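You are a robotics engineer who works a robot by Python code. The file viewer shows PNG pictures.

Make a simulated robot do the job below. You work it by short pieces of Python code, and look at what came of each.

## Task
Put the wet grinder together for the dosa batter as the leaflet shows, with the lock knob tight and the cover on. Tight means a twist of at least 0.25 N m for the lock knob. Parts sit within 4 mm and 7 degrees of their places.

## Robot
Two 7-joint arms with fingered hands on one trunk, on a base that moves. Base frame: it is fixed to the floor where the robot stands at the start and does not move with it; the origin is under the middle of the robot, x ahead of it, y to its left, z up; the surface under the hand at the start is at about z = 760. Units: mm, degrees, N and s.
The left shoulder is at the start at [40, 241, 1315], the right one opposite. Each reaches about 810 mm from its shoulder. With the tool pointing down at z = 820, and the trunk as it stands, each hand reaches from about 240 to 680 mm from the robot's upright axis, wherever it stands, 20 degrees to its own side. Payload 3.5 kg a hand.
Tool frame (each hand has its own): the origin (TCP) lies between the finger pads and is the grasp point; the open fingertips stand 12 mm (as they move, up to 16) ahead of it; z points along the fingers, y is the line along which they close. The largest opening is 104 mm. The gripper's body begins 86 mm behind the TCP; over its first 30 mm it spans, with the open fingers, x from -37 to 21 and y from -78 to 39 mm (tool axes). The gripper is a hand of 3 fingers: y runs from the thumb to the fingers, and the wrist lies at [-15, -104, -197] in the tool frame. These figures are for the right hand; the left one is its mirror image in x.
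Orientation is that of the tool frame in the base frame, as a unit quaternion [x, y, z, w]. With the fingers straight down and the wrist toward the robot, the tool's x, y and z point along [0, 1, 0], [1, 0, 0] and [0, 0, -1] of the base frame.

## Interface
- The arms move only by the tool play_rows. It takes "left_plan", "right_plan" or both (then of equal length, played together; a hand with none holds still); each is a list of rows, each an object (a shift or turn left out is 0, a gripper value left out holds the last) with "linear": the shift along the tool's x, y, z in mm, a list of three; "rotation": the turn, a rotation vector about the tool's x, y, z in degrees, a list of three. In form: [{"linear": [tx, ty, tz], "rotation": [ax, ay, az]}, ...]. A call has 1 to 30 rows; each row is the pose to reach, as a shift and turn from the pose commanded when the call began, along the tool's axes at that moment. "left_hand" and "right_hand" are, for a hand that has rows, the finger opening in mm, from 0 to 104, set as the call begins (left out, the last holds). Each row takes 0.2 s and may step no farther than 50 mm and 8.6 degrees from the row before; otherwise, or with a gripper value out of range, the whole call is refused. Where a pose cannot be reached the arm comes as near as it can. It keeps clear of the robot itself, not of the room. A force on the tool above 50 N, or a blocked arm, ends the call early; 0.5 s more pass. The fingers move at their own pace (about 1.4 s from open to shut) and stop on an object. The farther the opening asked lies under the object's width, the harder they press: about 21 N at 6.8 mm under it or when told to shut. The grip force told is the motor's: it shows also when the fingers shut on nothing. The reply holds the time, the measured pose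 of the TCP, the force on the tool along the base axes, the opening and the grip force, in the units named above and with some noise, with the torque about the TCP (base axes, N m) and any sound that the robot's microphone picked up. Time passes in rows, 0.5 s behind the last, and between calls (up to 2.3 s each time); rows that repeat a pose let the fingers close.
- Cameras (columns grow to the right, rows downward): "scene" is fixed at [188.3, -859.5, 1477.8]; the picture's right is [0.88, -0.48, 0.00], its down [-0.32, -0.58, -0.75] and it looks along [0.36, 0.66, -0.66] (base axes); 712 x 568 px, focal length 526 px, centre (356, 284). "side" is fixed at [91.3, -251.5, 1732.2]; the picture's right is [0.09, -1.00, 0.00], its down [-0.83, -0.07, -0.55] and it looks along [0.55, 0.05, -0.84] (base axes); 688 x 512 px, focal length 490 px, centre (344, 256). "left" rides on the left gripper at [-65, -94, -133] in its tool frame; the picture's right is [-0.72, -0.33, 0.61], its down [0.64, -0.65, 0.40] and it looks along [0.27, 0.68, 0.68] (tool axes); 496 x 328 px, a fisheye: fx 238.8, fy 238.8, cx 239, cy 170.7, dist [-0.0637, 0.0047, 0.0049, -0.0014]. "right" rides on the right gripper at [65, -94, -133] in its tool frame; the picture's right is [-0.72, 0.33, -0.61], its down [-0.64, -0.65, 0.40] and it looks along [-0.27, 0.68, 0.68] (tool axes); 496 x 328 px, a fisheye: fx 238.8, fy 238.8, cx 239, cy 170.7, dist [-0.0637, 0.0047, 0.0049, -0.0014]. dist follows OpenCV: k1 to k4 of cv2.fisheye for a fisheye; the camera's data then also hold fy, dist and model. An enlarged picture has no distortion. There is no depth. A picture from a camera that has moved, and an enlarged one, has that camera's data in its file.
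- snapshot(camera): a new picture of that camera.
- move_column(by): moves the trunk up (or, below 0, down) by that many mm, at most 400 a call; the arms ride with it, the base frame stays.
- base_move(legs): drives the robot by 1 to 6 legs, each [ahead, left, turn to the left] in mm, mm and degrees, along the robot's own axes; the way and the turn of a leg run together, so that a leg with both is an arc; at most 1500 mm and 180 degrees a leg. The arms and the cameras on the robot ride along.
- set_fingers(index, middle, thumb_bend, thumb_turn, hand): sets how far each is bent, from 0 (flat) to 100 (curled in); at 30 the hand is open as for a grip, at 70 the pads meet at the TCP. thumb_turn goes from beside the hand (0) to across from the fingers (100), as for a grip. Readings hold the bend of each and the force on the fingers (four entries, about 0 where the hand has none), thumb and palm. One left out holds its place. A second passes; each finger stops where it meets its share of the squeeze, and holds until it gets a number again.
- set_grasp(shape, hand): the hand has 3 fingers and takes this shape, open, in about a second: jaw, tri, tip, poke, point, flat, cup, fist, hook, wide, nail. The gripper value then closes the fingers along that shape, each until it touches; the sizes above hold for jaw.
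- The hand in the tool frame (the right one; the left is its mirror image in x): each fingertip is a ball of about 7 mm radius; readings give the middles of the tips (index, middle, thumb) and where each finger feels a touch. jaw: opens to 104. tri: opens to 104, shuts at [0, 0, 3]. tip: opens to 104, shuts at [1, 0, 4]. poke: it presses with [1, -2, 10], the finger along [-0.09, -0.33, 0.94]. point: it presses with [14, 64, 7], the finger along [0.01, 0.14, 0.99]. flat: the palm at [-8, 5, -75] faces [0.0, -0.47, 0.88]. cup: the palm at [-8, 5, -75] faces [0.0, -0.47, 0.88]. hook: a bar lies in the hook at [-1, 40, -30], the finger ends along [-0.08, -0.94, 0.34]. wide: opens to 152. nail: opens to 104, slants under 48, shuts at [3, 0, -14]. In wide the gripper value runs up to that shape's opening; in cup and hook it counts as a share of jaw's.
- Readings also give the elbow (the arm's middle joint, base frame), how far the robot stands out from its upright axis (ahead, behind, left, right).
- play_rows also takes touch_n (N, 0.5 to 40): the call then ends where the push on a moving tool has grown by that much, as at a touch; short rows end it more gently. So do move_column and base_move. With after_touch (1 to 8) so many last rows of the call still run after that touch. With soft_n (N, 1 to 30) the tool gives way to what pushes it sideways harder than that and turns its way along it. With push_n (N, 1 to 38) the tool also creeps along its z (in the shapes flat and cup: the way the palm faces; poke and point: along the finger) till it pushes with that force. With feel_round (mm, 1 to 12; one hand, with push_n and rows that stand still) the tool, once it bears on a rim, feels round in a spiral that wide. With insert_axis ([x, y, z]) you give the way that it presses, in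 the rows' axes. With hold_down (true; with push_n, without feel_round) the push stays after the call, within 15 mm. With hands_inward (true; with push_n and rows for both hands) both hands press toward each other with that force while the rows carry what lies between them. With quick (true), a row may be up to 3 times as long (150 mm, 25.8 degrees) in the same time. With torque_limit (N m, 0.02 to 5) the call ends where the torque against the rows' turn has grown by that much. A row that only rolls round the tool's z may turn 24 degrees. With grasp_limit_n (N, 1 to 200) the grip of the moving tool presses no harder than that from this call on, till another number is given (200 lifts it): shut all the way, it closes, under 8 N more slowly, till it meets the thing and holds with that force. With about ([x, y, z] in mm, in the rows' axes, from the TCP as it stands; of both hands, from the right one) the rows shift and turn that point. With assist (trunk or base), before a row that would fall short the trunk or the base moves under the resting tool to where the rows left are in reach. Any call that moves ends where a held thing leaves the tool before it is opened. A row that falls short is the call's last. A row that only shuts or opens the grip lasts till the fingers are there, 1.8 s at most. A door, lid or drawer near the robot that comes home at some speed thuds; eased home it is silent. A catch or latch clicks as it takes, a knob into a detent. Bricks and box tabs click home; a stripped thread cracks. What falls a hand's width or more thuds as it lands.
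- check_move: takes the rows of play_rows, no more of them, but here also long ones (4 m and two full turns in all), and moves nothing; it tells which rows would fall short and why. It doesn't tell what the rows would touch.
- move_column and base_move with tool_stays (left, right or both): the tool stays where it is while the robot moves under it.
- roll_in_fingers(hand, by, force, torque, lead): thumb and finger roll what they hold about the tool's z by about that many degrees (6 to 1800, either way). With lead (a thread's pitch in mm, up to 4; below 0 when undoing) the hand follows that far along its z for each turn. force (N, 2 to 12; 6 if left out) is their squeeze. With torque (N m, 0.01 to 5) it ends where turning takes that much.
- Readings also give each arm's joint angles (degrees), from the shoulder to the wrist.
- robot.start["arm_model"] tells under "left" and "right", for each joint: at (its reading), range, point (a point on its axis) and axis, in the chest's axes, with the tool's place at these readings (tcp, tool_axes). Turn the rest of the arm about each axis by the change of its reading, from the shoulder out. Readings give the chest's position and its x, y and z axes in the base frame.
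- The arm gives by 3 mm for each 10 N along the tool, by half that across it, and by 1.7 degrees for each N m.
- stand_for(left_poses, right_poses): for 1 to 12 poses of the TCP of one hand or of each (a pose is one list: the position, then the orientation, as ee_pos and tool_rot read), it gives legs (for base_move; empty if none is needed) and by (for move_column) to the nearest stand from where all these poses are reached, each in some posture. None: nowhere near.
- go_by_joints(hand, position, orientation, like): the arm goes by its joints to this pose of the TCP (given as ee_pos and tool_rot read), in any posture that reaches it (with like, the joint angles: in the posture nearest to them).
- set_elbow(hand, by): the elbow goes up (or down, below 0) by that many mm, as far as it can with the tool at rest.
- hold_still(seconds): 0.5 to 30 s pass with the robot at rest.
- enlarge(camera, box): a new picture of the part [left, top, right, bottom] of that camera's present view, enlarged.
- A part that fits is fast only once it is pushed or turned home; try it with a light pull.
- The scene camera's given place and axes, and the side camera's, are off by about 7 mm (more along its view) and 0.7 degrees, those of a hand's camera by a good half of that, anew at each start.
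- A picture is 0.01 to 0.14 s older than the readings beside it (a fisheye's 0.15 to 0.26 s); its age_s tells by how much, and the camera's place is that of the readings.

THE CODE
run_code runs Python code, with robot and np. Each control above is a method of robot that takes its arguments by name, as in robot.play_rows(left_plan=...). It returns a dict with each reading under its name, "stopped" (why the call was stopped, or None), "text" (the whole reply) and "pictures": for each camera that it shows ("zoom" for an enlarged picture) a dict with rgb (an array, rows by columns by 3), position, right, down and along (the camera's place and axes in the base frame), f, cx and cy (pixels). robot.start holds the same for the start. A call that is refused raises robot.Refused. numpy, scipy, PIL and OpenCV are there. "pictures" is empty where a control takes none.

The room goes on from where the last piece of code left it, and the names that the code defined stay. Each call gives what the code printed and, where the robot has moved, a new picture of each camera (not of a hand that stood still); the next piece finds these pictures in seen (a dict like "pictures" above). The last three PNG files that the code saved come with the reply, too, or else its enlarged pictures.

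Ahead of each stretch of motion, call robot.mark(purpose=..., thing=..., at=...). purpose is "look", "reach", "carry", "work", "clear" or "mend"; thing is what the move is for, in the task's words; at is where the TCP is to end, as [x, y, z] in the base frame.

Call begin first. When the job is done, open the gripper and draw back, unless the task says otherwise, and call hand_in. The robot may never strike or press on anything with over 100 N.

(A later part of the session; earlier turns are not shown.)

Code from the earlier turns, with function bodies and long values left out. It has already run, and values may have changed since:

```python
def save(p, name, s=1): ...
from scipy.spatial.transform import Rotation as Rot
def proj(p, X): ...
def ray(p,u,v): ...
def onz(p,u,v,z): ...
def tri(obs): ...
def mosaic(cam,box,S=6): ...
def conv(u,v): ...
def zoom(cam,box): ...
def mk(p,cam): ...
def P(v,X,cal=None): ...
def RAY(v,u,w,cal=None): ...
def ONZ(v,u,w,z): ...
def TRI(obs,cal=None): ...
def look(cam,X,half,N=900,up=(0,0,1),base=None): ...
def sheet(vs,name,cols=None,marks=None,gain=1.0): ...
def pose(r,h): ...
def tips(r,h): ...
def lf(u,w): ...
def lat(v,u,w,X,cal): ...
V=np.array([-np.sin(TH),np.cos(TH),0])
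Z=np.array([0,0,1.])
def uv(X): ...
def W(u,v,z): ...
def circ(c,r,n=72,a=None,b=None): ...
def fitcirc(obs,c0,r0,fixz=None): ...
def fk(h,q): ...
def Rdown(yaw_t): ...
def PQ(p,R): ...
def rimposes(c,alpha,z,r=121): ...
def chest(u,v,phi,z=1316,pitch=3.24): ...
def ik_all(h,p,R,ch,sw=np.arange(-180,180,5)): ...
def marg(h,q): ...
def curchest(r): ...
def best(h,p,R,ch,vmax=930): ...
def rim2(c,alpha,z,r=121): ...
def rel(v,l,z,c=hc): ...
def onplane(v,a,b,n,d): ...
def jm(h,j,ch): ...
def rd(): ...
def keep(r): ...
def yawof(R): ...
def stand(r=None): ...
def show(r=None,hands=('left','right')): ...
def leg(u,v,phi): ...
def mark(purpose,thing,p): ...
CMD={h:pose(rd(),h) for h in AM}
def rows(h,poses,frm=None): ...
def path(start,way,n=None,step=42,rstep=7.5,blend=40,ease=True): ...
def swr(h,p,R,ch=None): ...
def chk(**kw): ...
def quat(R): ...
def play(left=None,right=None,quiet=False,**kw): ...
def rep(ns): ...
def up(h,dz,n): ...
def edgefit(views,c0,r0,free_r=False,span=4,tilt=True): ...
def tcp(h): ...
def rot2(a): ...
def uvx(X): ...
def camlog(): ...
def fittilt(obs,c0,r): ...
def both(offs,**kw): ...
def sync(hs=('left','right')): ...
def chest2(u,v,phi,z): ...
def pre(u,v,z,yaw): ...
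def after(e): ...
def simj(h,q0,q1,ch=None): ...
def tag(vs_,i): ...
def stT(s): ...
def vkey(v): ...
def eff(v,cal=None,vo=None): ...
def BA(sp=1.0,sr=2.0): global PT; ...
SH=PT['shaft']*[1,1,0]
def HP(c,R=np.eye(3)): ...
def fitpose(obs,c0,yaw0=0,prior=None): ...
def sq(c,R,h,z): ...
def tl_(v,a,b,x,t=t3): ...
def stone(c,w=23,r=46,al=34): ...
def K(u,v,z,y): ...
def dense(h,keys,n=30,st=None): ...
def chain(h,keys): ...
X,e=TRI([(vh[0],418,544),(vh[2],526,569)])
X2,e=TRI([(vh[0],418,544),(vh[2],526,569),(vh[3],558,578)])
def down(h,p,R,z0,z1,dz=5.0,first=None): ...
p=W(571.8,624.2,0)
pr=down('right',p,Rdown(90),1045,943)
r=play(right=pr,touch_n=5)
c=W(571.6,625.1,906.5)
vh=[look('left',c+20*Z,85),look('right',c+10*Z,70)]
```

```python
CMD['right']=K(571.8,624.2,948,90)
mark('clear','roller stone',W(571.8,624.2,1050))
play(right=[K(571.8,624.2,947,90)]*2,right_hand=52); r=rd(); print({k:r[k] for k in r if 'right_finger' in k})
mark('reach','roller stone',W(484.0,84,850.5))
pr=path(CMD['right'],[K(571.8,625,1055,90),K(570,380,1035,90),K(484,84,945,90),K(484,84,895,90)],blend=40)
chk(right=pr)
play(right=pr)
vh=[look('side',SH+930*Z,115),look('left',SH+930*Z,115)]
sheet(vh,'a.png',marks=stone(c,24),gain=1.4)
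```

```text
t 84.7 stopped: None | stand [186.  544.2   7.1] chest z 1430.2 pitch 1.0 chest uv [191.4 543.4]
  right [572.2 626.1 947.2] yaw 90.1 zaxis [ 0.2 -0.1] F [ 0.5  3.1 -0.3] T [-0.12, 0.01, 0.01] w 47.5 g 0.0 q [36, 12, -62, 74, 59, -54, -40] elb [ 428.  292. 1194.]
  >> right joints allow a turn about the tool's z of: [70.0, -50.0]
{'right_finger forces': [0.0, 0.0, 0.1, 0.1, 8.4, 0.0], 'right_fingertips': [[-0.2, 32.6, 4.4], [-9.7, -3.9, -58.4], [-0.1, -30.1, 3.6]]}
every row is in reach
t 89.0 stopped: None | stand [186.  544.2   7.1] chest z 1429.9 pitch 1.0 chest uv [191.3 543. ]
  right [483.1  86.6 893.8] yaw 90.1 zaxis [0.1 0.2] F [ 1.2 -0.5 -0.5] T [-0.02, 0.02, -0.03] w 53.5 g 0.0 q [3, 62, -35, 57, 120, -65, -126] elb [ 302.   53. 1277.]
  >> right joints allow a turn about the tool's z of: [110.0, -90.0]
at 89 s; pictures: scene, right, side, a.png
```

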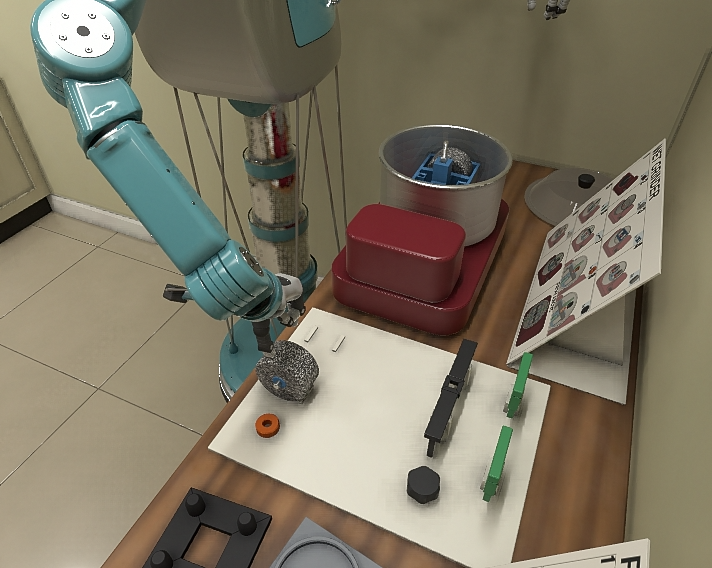

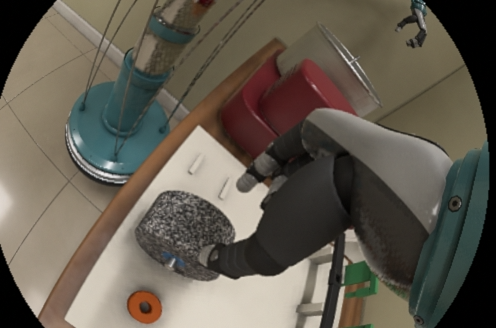

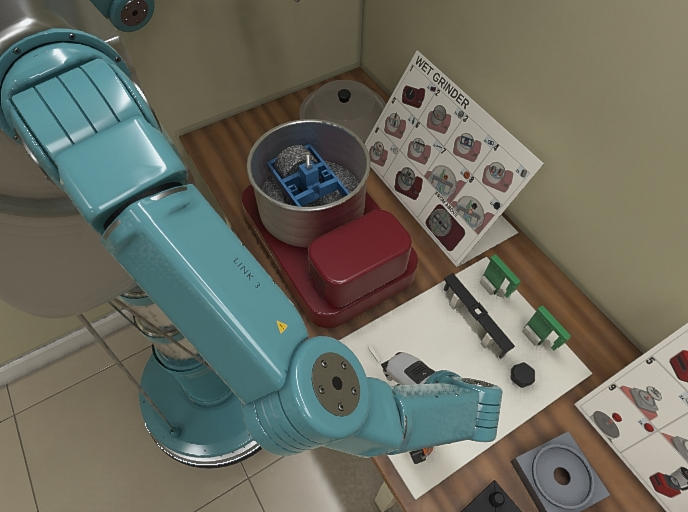

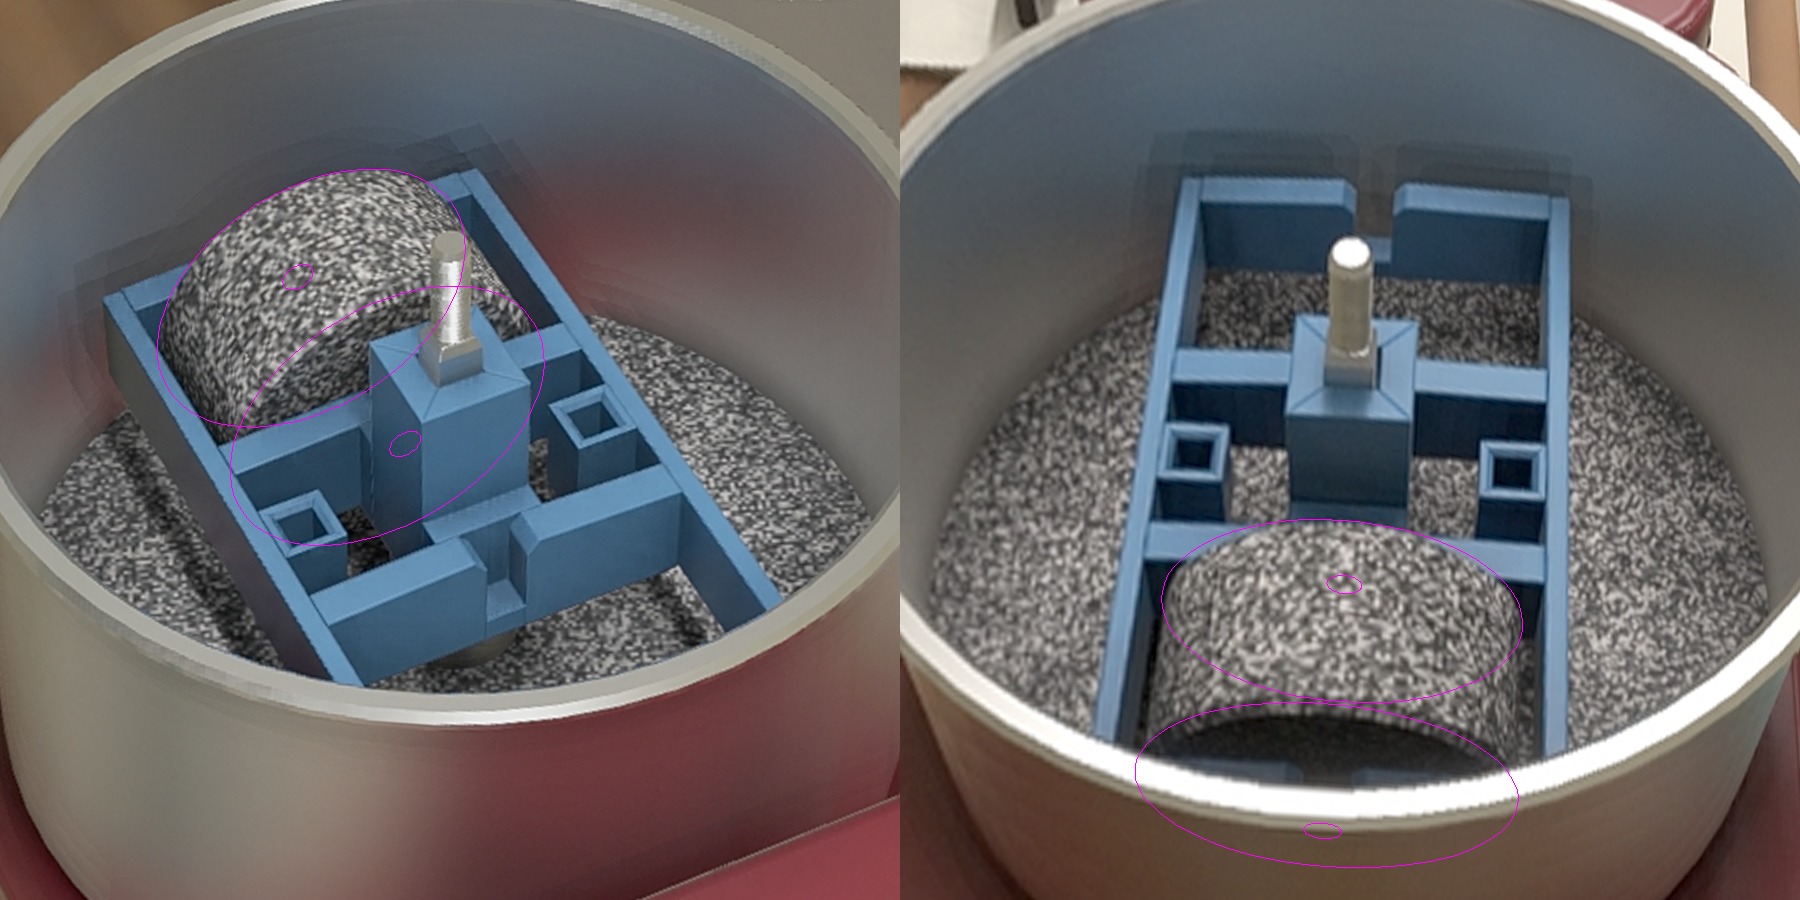

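```python
g=K(484.2,83.3,850.5,90); pr=path(CMD['right'],[g],n=4); chk(right=pr)
play(right=pr,right_hand=68)
play(right=[g],right_hand=0); r=rd(); print({k:r[k] for k in r if 'right_finger' in k})
if 38<r['right_gripper_width']<47:
    mark('carry','roller stone',W(571.6,504,947))
    pr=path(CMD['right'],[K(484,84,950,90),K(560,270,1075,90),K(575,400,1090,90),K(571.3,503.3,1090,90),K(571.3,503.3,1045,90)],blend=40,step=36)
    chk(right=pr)
    play(right=pr+[pr[-1]])
    c=W(571.6,504.5,1045-40)
    vh=[look('scene',c,70),look('left',c,70),look('side',c,70),look('right',c,70)]
    sheet(vh,'a.png',2,marks=stone(c,24),gain=1.3)
```

```text
every row is in reach
t 90.6 stopped: None | stand [186.  544.2   7.1] chest z 1429.9 pitch 1.0 chest uv [191.4 543.1]
  right [483.3  83.9 848.6] yaw 90.0 zaxis [0. 0.] F [ 0.8  0.3 -0.9] T [-0.0, 0.03, 0.01] w 71.2 g 0.0 q [12, 52, -37, 38, 116, -70, -134] elb [ 327.   91. 1238.]
  >> right joints allow a turn about the tool's z of: [120.0, -60.0]
t 93.1 stopped: None | stand [186.1 544.2   7.1] chest z 1429.9 pitch 1.0 chest uv [191.4 542.9]
  right [483.7  83.  848.8] yaw 90.0 zaxis [0.1 0.1] F [ 1.1 -0.4 -0.1] T [0.02, -0.02, -0.02] w 42.7 g 21.6 q [12, 52, -37, 37, 116, -70, -135] elb [ 329.   93. 1236.]
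  >> right joints allow a turn about the tool's z of: [120.0, -60.0]
{'right_finger forces': [20.4, 0.0, 0.0, 0.0, 20.5, 0.0], 'right_fingertips': [[0.4, 30.6, 4.0], [-9.2, -3.9, -52.3], [-0.4, -28.2, 2.8]]}
every row is in reach
t 97.8 stopped: None | stand [186.  544.2   7.1] chest z 1429.2 pitch 1.0 chest uv [191.5 542.9]
  right [ 572.   505.6 1045.6] yaw 89.9 zaxis [0.1 0.1] F [ 0.3  1.2 -7.9] T [-0.04, 0.01, 0.02] w 41.2 g 20.8 q [35, 34, -52, 104, 68, -67, -35] elb [ 420.  176. 1221.]
  >> right joints allow a turn about the tool's z of: [130.0, -160.0]
at 98 s; pictures: scene, right, side, a.png
```

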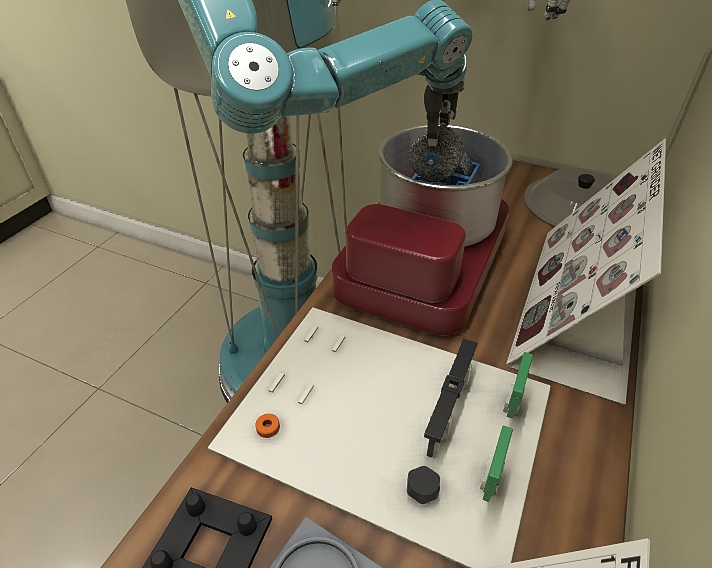

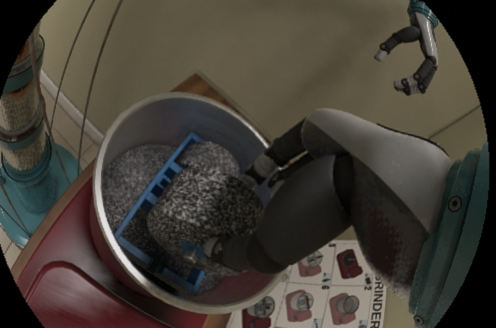

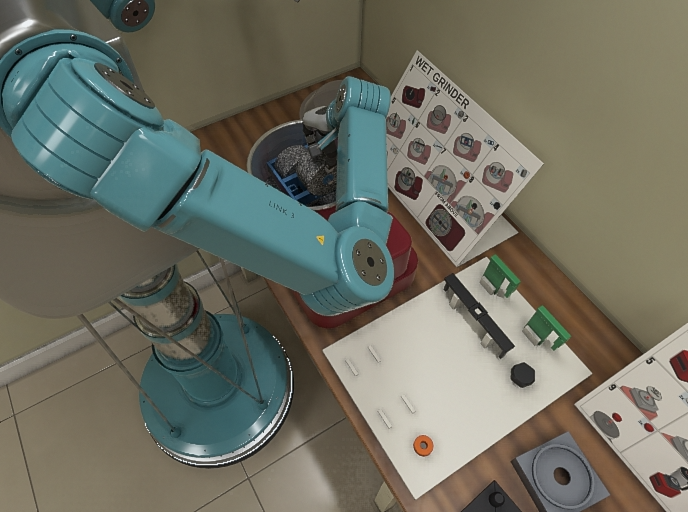

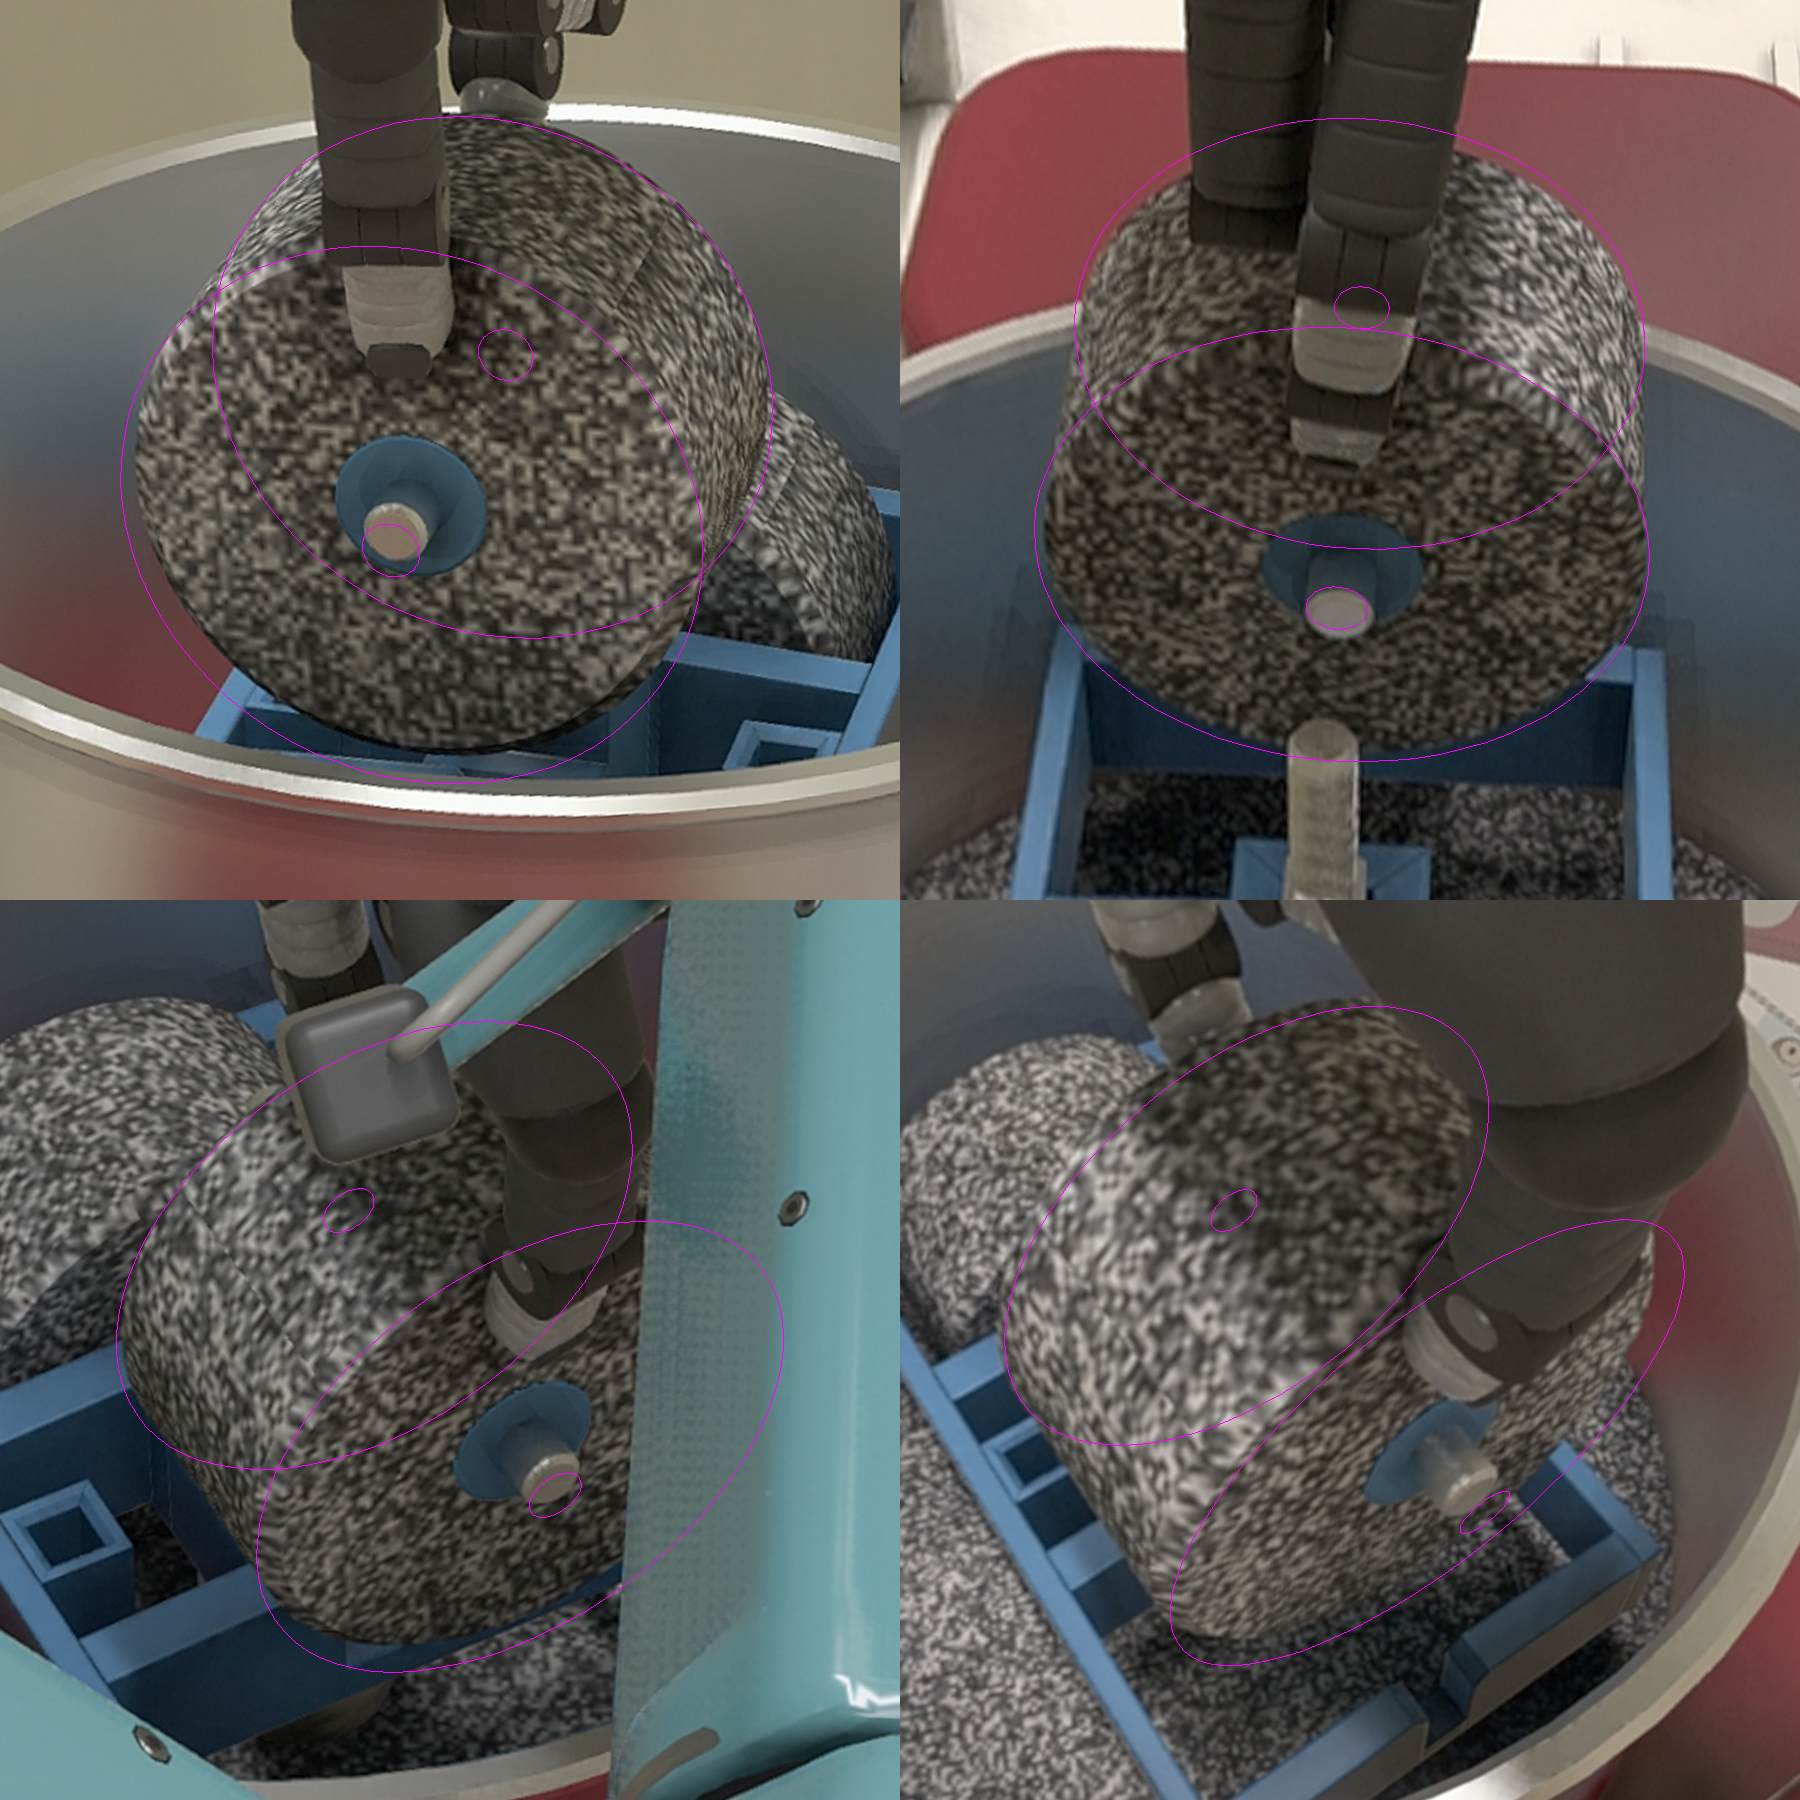

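```python
X,e=TRI([(vh[0],395,533),(vh[2],552,577),(vh[3],573,596)]); print(uv(X),e)
Xf=onplane(vh[1],440,613,V,X@V+68); print('far',uv(Xf))
cen=uvx((X+Xf)/2); d=np.array([571.6,504.6])-cen[:2]; print(d)
if np.abs(d).max()<5:
    p=W(571.3+d[0]+0.2,503.3+d[1]+0.7,0); print(uv(p))
    r=play(right=down('right',p,Rdown(90),1045,941),touch_n=5); print({k:r[k] for k in r if 'right_finger' in k})
    CMD['right']=(p+tcp('right')[2]*Z,Rdown(90))
    c=W(571.6,505.1,906.5)
    vh=[look('left',c+30*Z,70),look('right',c+10*Z,70)]
    sheet(vh,'a.png',2,marks=stone(c,24),gain=1.4)
```

```text
[ 571.6  472.8 1006.8] [0.1 0.5 0.5]
far [ 571.   540.8 1006.4]
[ 0.3 -2.2]
[571.8 501.8   0. ]
t 102.7 stopped: stopped in row 21 (right hand): the force on the tool changed by as much as was asked; the commanded pose now lies on the row's line, as far along as the tool got | stand [186.1 544.2   7.1] chest z 1429.1 pitch 1.0 chest uv [191.3 543. ]
  right [571.6 500.1 946.4] yaw 90.1 zaxis [0.1 0.2] F [ 0.5  1.8 -7.3] T [0.0, -0.05, 0.04] w 41.2 g 21.1 q [29, 30, -55, 88, 67, -56, -49] elb [ 401.  194. 1197.]
  >> right joints allow a turn about the tool's z of: [100.0, -140.0] | stopped in row 21 (right hand): the force on the tool changed by as much as was asked; the commanded pose now lies on the row's line, as far along as the tool got
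{'right_finger forces': [19.9, 0.0, 0.1, 0.0, 18.4, 0.0], 'right_fingertips': [[0.4, 30.6, 4.0], [-9.0, -2.8, -58.2], [1.0, -27.9, 3.0]]}
at 103 s; pictures: scene, right, side, a.png
```

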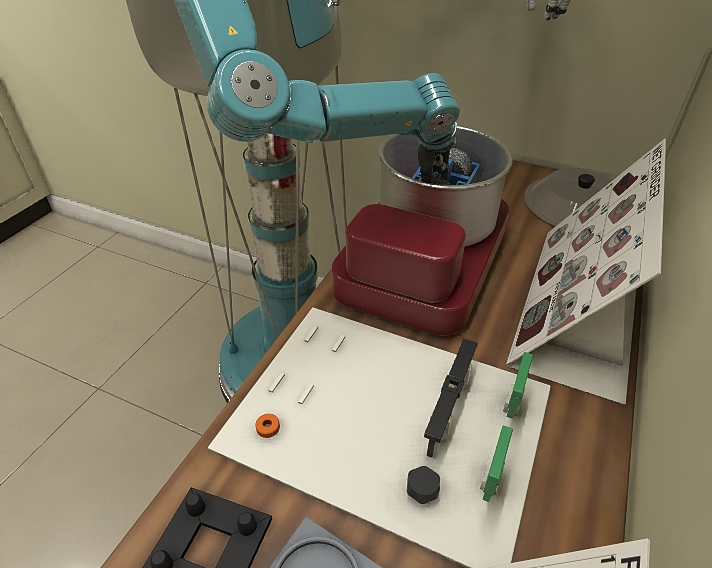

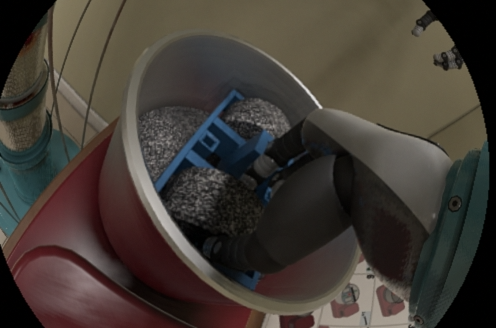

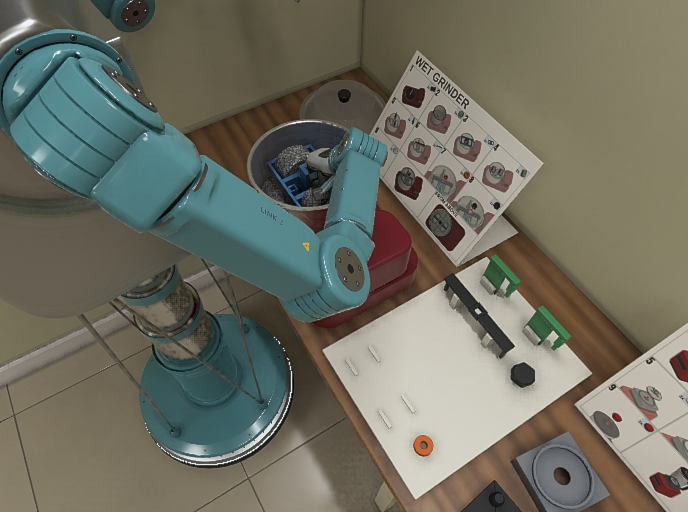

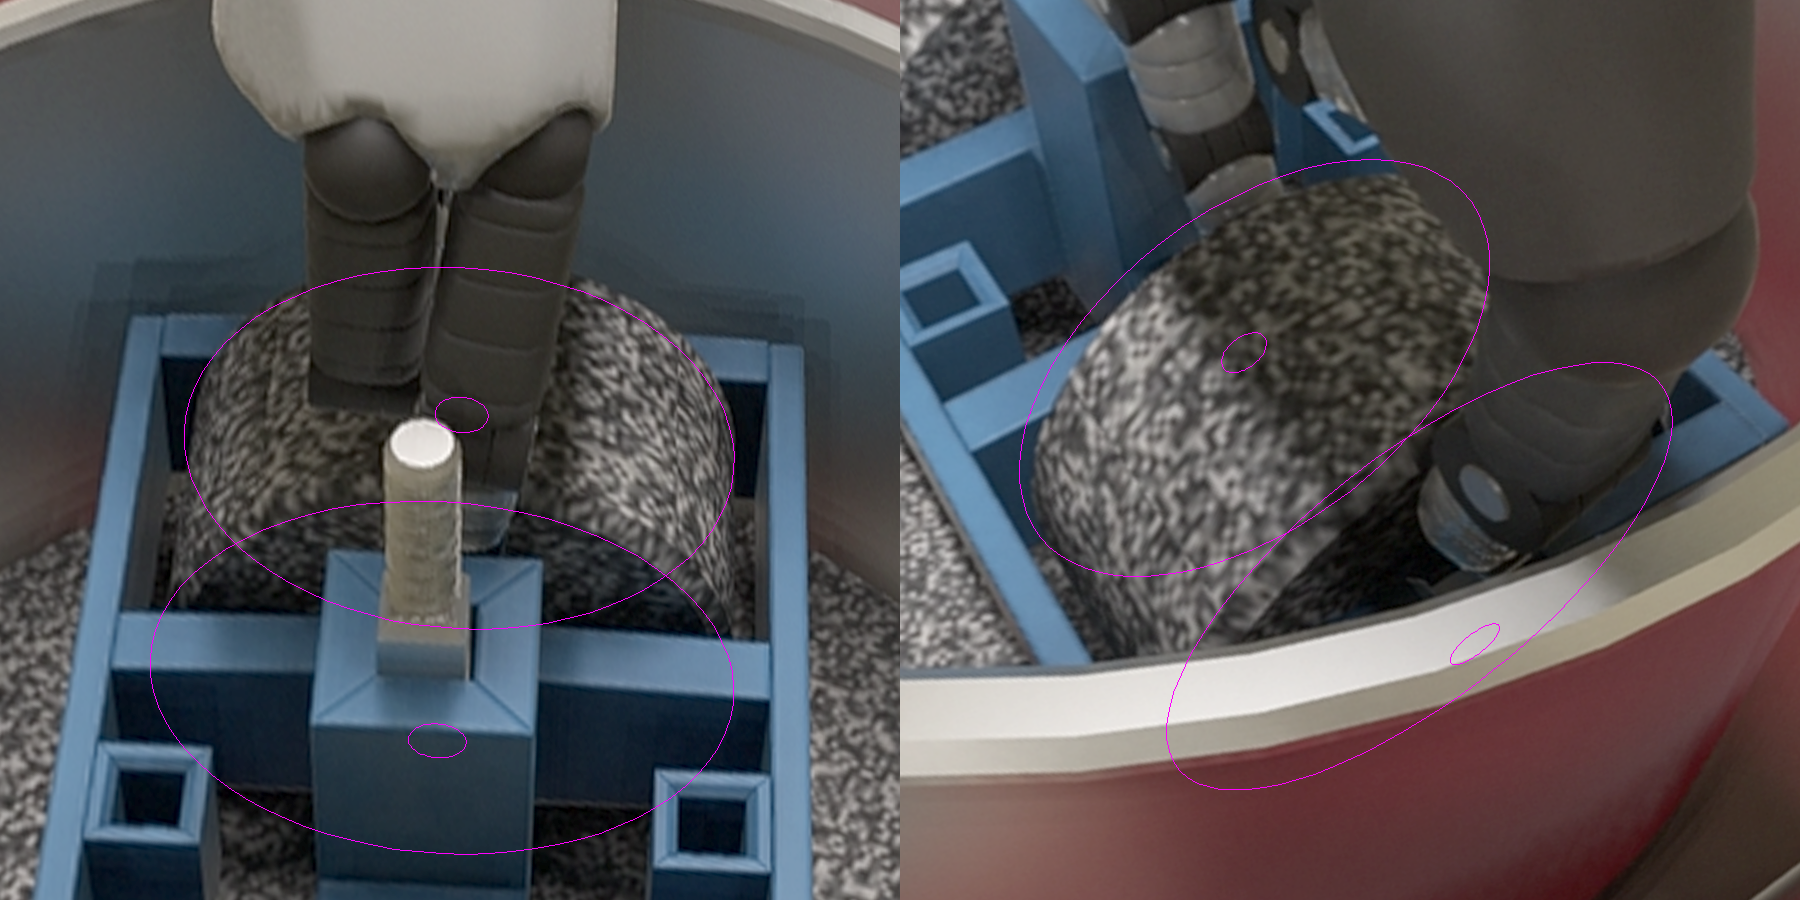

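```python
p=CMD['right'][0]; R=Rdown(90)
r=play(right=[(p+W(0,1.5,0.5),R),(p+W(0,3,0.3),R),(p+W(0,3,-1),R)]); print({k:r[k] for k in r if 'right_finger' in k})
vh=[look('left',c+30*Z,70),look('right',c+10*Z,70)]
sheet(vh,'a.png',2,marks=stone(c,24),gain=1.4)
```

```text
t 103.6 stopped: None | stand [186.1 544.2   7.1] chest z 1429.2 pitch 1.0 chest uv [191.3 542.5]
  right [571.8 504.7 945.4] yaw 89.9 zaxis [0.2 0.1] F [ 0.6 -1.8 -3.5] T [-0.04, 0.03, -0.01] w 41.2 g 21.0 q [29, 30, -55, 88, 67, -56, -48] elb [ 399.  199. 1195.]
  >> right joints allow a turn about the tool's z of: [100.0, -140.0]
{'right_finger forces': [19.1, 0.0, 0.0, 0.0, 20.6, 0.0], 'right_fingertips': [[0.2, 30.2, 4.1], [-9.0, -2.8, -58.2], [-0.3, -28.4, 3.2]]}
at 104 s; pictures: scene, right, side, a.png
```

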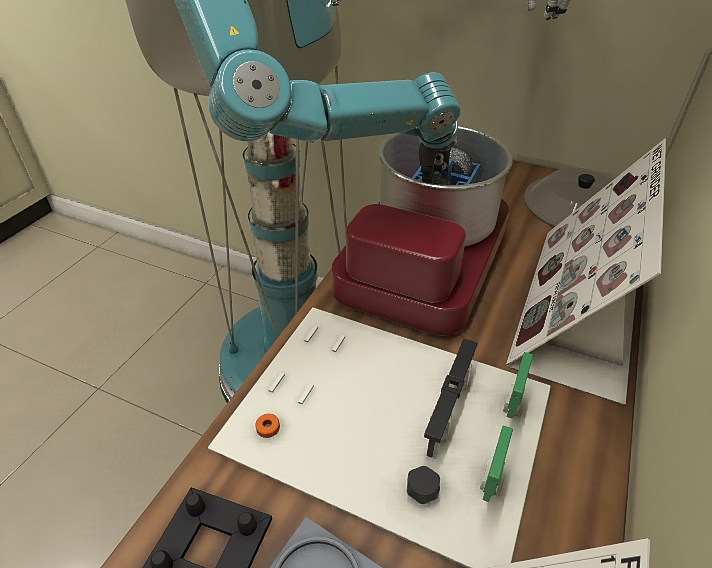

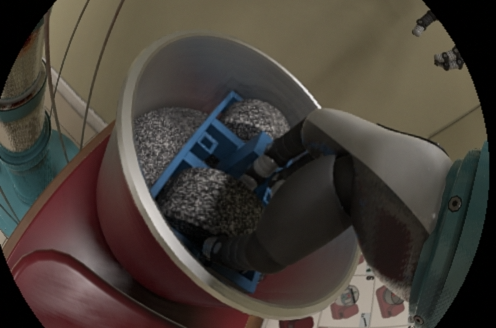

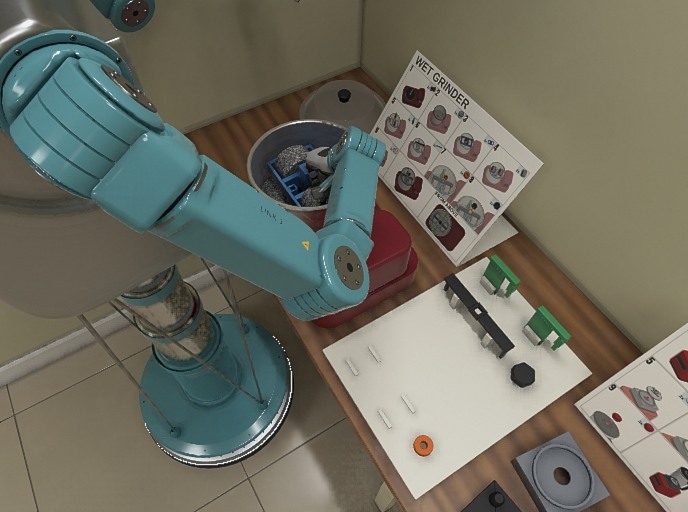

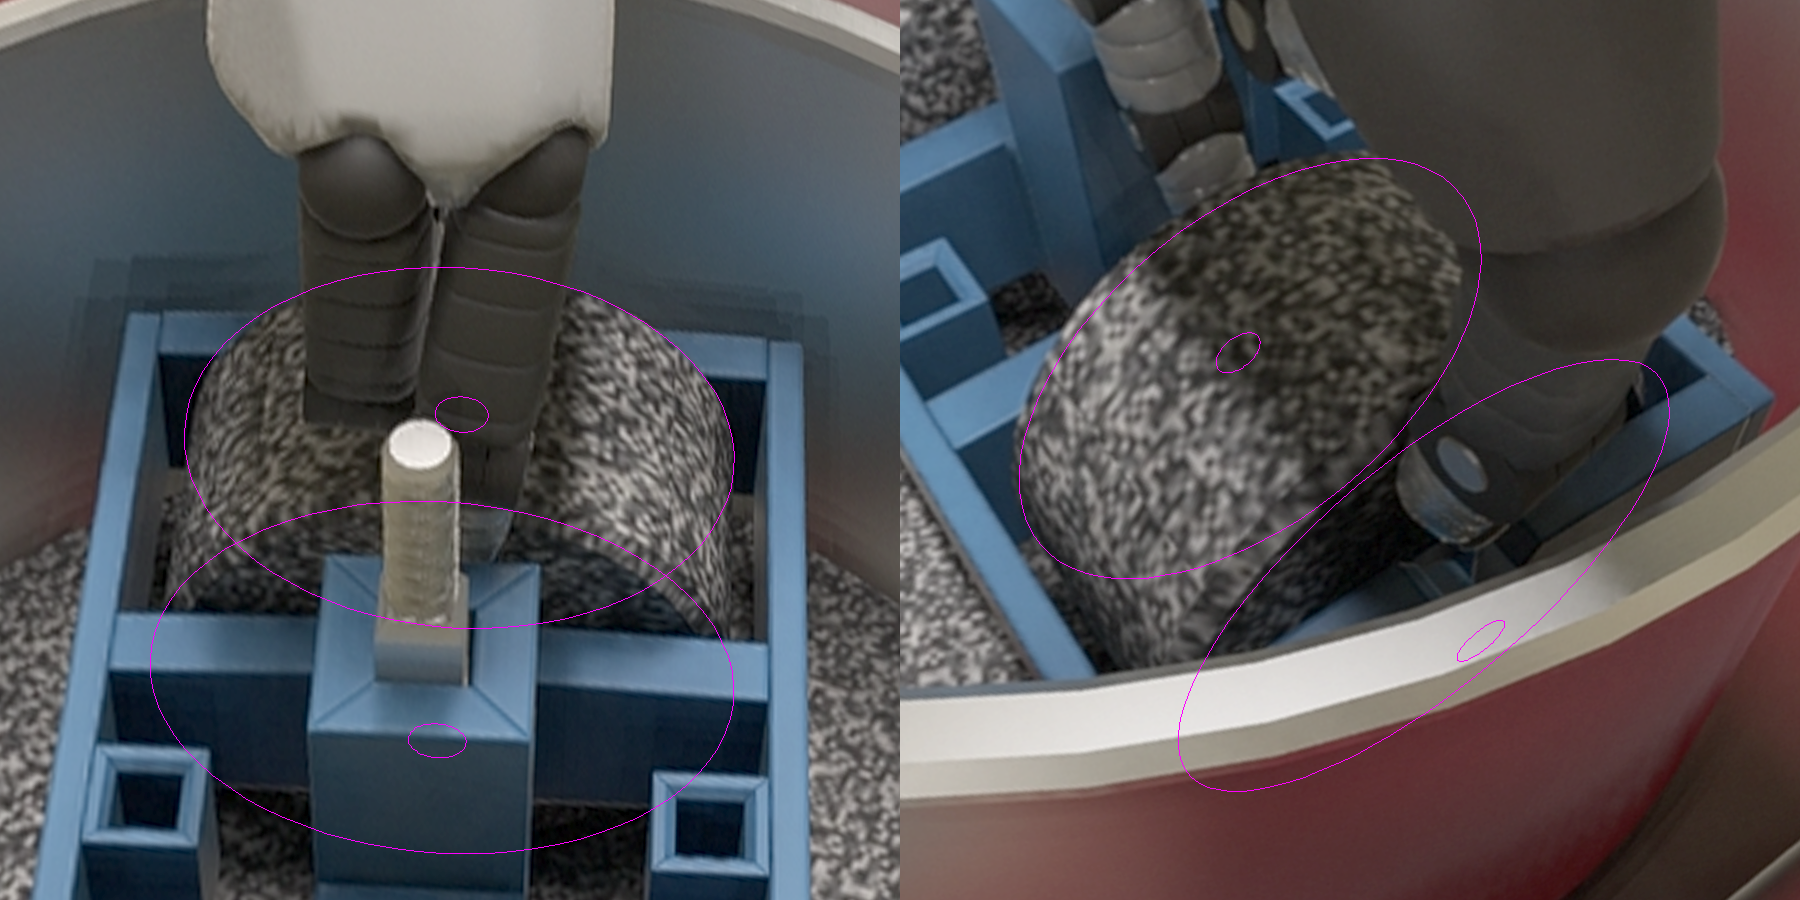

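```python
def Rl(yaw,lean):
    """fingers down, then leaned about the pinch axis: the hand's top goes toward tool -x"""
    return Rdown(yaw)@Rot.from_rotvec([0,lean,0],degrees=True).as_matrix()
print(uv(-Rl(0,20)[:,2]*100),uv(-Rl(-90,20)[:,2]*100))
def bm(h,p,R,ch):
    o=ik_all(h,p,R,ch); o=o[(o[:,2]<85)&(o[:,6]<0)&(o[:,0]>=-10)] if len(o) else o
    if not len(o): return '   --  '
    m=marg(h,o[:,1:8]); i=m.argmax(); return f'{int(m[i]):3d}@{int(o[i,0]):3d}'
s=stand()
for st in [tuple(s),(200,560,15),(200,590,15)]:
  for cz in (1215,1280,1350,1430):
    ch=chest2(*st,cz)
    for ln in (0,20,30):
        print(np.round(st),cz,ln,'pickW1',bm('right',W(821,163,860),Rl(0,ln),ch),'pickW2',bm('right',W(821,23,860),Rl(0,ln),ch),'hover',bm('right',W(619,565,1085),Rl(-90,ln),ch),'mid',bm('right',W(619,565,1000),Rl(-90,ln),ch),'place',bm('right',W(619,565,956),Rl(-90,ln),ch))
```

```text
[  0.  -34.2  94. ] [-34.2  -0.   94. ]
[186. 544.   7.] 1215 0 pickW1  70@ 85 pickW2  39@-10 hover  10@150 mid   6@150 place   4@150
[186. 544.   7.] 1215 20 pickW1  57@ 45 pickW2    --   hover   2@125 mid   7@125 place   9@120
[186. 544.   7.] 1215 30 pickW1  47@ 20 pickW2    --   hover  10@140 mid  12@130 place  11@125
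[186. 544.   7.] 1280 0 pickW1  57@ 40 pickW2    --   hover   7@145 mid   4@145 place   4@145
[186. 544.   7.] 1280 20 pickW1  38@-10 pickW2    --   hover   5@120 mid   7@120 place   8@125
[186. 544.   7.] 1280 30 pickW1    --   pickW2    --   hover  11@130 mid  10@125 place  10@120
[186. 544.   7.] 1350 0 pickW1  31@-10 pickW2    --   hover   5@145 mid   4@140 place   5@ 90
[186. 544.   7.] 1350 20 pickW1    --   pickW2    --   hover   5@120 mid   6@125 place   6@125
[186. 544.   7.] 1350 30 pickW1    --   pickW2    --   hover  11@125 mid  10@115 place  11@105
[186. 544.   7.] 1430 0 pickW1    --   pickW2    --   hover   5@135 mid   9@ 85 place   2@ 70
[186. 544.   7.] 1430 20 pickW1    --   pickW2    --   hover   5@125 mid   3@125 place   7@ 30
[186. 544.   7.] 1430 30 pickW1    --   pickW2    --   hover  10@110 mid   9@100 place   8@ 25
[200 560  15] 1215 0 pickW1  61@ 70 pickW2  50@ 30 hover   8@160 mid   3@160 place   0@160
[200 560  15] 1215 20 pickW1  67@ 70 pickW2    --   hover   9@135 mid  16@130 place  19@130
[200 560  15] 1215 30 pickW1  58@ 55 pickW2    --   hover  18@145 mid  17@140 place  17@135
[200 560  15] 1280 0 pickW1  69@ 65 pickW2  30@-10 hover   5@160 mid    --   place    --  
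[200 560  15] 1280 20 pickW1  53@ 25 pickW2    --   hover  13@130 mid  18@130 place  19@125
[200 560  15] 1280 30 pickW1  39@-10 pickW2    --   hover  18@140 mid  18@130 place  17@125
[200 560  15] 1350 0 pickW1  51@ 25 pickW2    --   hover   1@155 mid    --   place    --  
[200 560  15] 1350 20 pickW1  20@-10 pickW2    --   hover  16@125 mid  18@120 place  17@120
[200 560  15] 1350 30 pickW1    --   pickW2    --   hover  18@130 mid  16@125 place  16@120
[200 560  15] 1430 0 pickW1    --   pickW2    --   hover    --   mid   0@ 75 place   5@ 70
[200 560  15] 1430 20 pickW1    --   pickW2    --   hover  16@125 mid  15@120 place  12@115
[200 560  15] 1430 30 pickW1    --   pickW2    --   hover  16@120 mid  16@115 place  17@105
[200 590  15] 1215 0 pickW1  65@ 75 pickW2  38@-10 hover   7@160 mid   2@160 place   1@105
[200 590  15] 1215 20 pickW1  60@ 60 pickW2    --   hover  10@135 mid  17@135 place  20@130
[200 590  15] 1215 30 pickW1  49@ 40 pickW2    --   hover  19@145 mid  20@140 place  18@135
[200 590  15] 1280 0 pickW1  64@ 55 pickW2    --   hover   3@160 mid    --   place    --  
[200 590  15] 1280 20 pickW1  44@ -5 pickW2    --   hover  15@130 mid  19@130 place  19@125
[200 590  15] 1280 30 pickW1  22@-10 pickW2    --   hover  20@140 mid  19@130 place  17@125
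[200 590  15] 1350 0 pickW1  44@ -5 pickW2    --   hover   0@155 mid    --   place    --  
[200 590  15] 1350 20 pickW1    --   pickW2    --   hover  18@125 mid  19@120 place  19@115
[200 590  15] 1350 30 pickW1    --   pickW2    --   hover  19@130 mid  16@120 place  15@115
[200 590  15] 1430 0 pickW1    --   pickW2    --   hover    --   mid    --   place   4@ 70
[200 590  15] 1430 20 pickW1    --   pickW2    --   hover  18@120 mid  17@115 place  15@115
[200 590  15] 1430 30 pickW1    --   pickW2    --   hover  16@120 mid  16@115 place  17@110
at 104 s; pictures: none, as the robot has not moved
```

```python
mark('clear','roller stone',W(571.8,504,1050))
p,R=CMD['right']
play(right=[(p-0.5*V,R)]*2,right_hand=50); r=rd(); print({k:r[k] for k in r if 'right_finger' in k})
mark('reach','wiper',W(822,27,864.5))
pr=path(CMD['right'],[(p*[1,1,0]-0.5*V+1060*Z,R),K(700,330,1100,50),K(805,45,1125,0)],blend=45)
chk(right=pr)
play(right=pr)
vh=[look('side',SH+930*Z,115),look('left',SH+930*Z,115)]
sheet(vh,'a.png',marks=stone(W(571.6,505.1,906.5),24),gain=1.4)
```

```text
t 105.5 stopped: None | stand [186.  544.1   7.1] chest z 1430.3 pitch 1.0 chest uv [191.7 542.3]
  right [571.6 502.4 945.2] yaw 90.1 zaxis [0.3 0.3] F [-0.1 -6.9  1.2] T [0.17, -0.01, 0.07] w 50.5 g 0.0 q [29, 30, -55, 88, 67, -56, -49] elb [ 399.  199. 1195.]
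  >> right joints allow a turn about the tool's z of: [100.0, -140.0]
{'right_finger forces': [9.7, 0.0, 0.1, 0.1, 0.0, 0.1], 'right_fingertips': [[0.0, 33.1, 4.0], [-9.0, -2.8, -58.2], [-0.4, -33.8, 2.7]]}
every row is in reach
t 109.5 stopped: None | stand [186.  544.2   7.1] chest z 1429.3 pitch 1.0 chest uv [190.9 543.6]
  right [ 805.1   44.6 1123.8] yaw 0.0 zaxis [-0.1  0. ] F [-0.  -0.4  0.2] T [-0.02, -0.01, 0.02] w 50.6 g 0.1 q [49, 52, -27, 51, 61, -58, -11] elb [ 429.   98. 1318.]
  >> right joints allow a turn about the tool's z of: [90.0, -20.0]
at 110 s; pictures: scene, right, side, a.png
```

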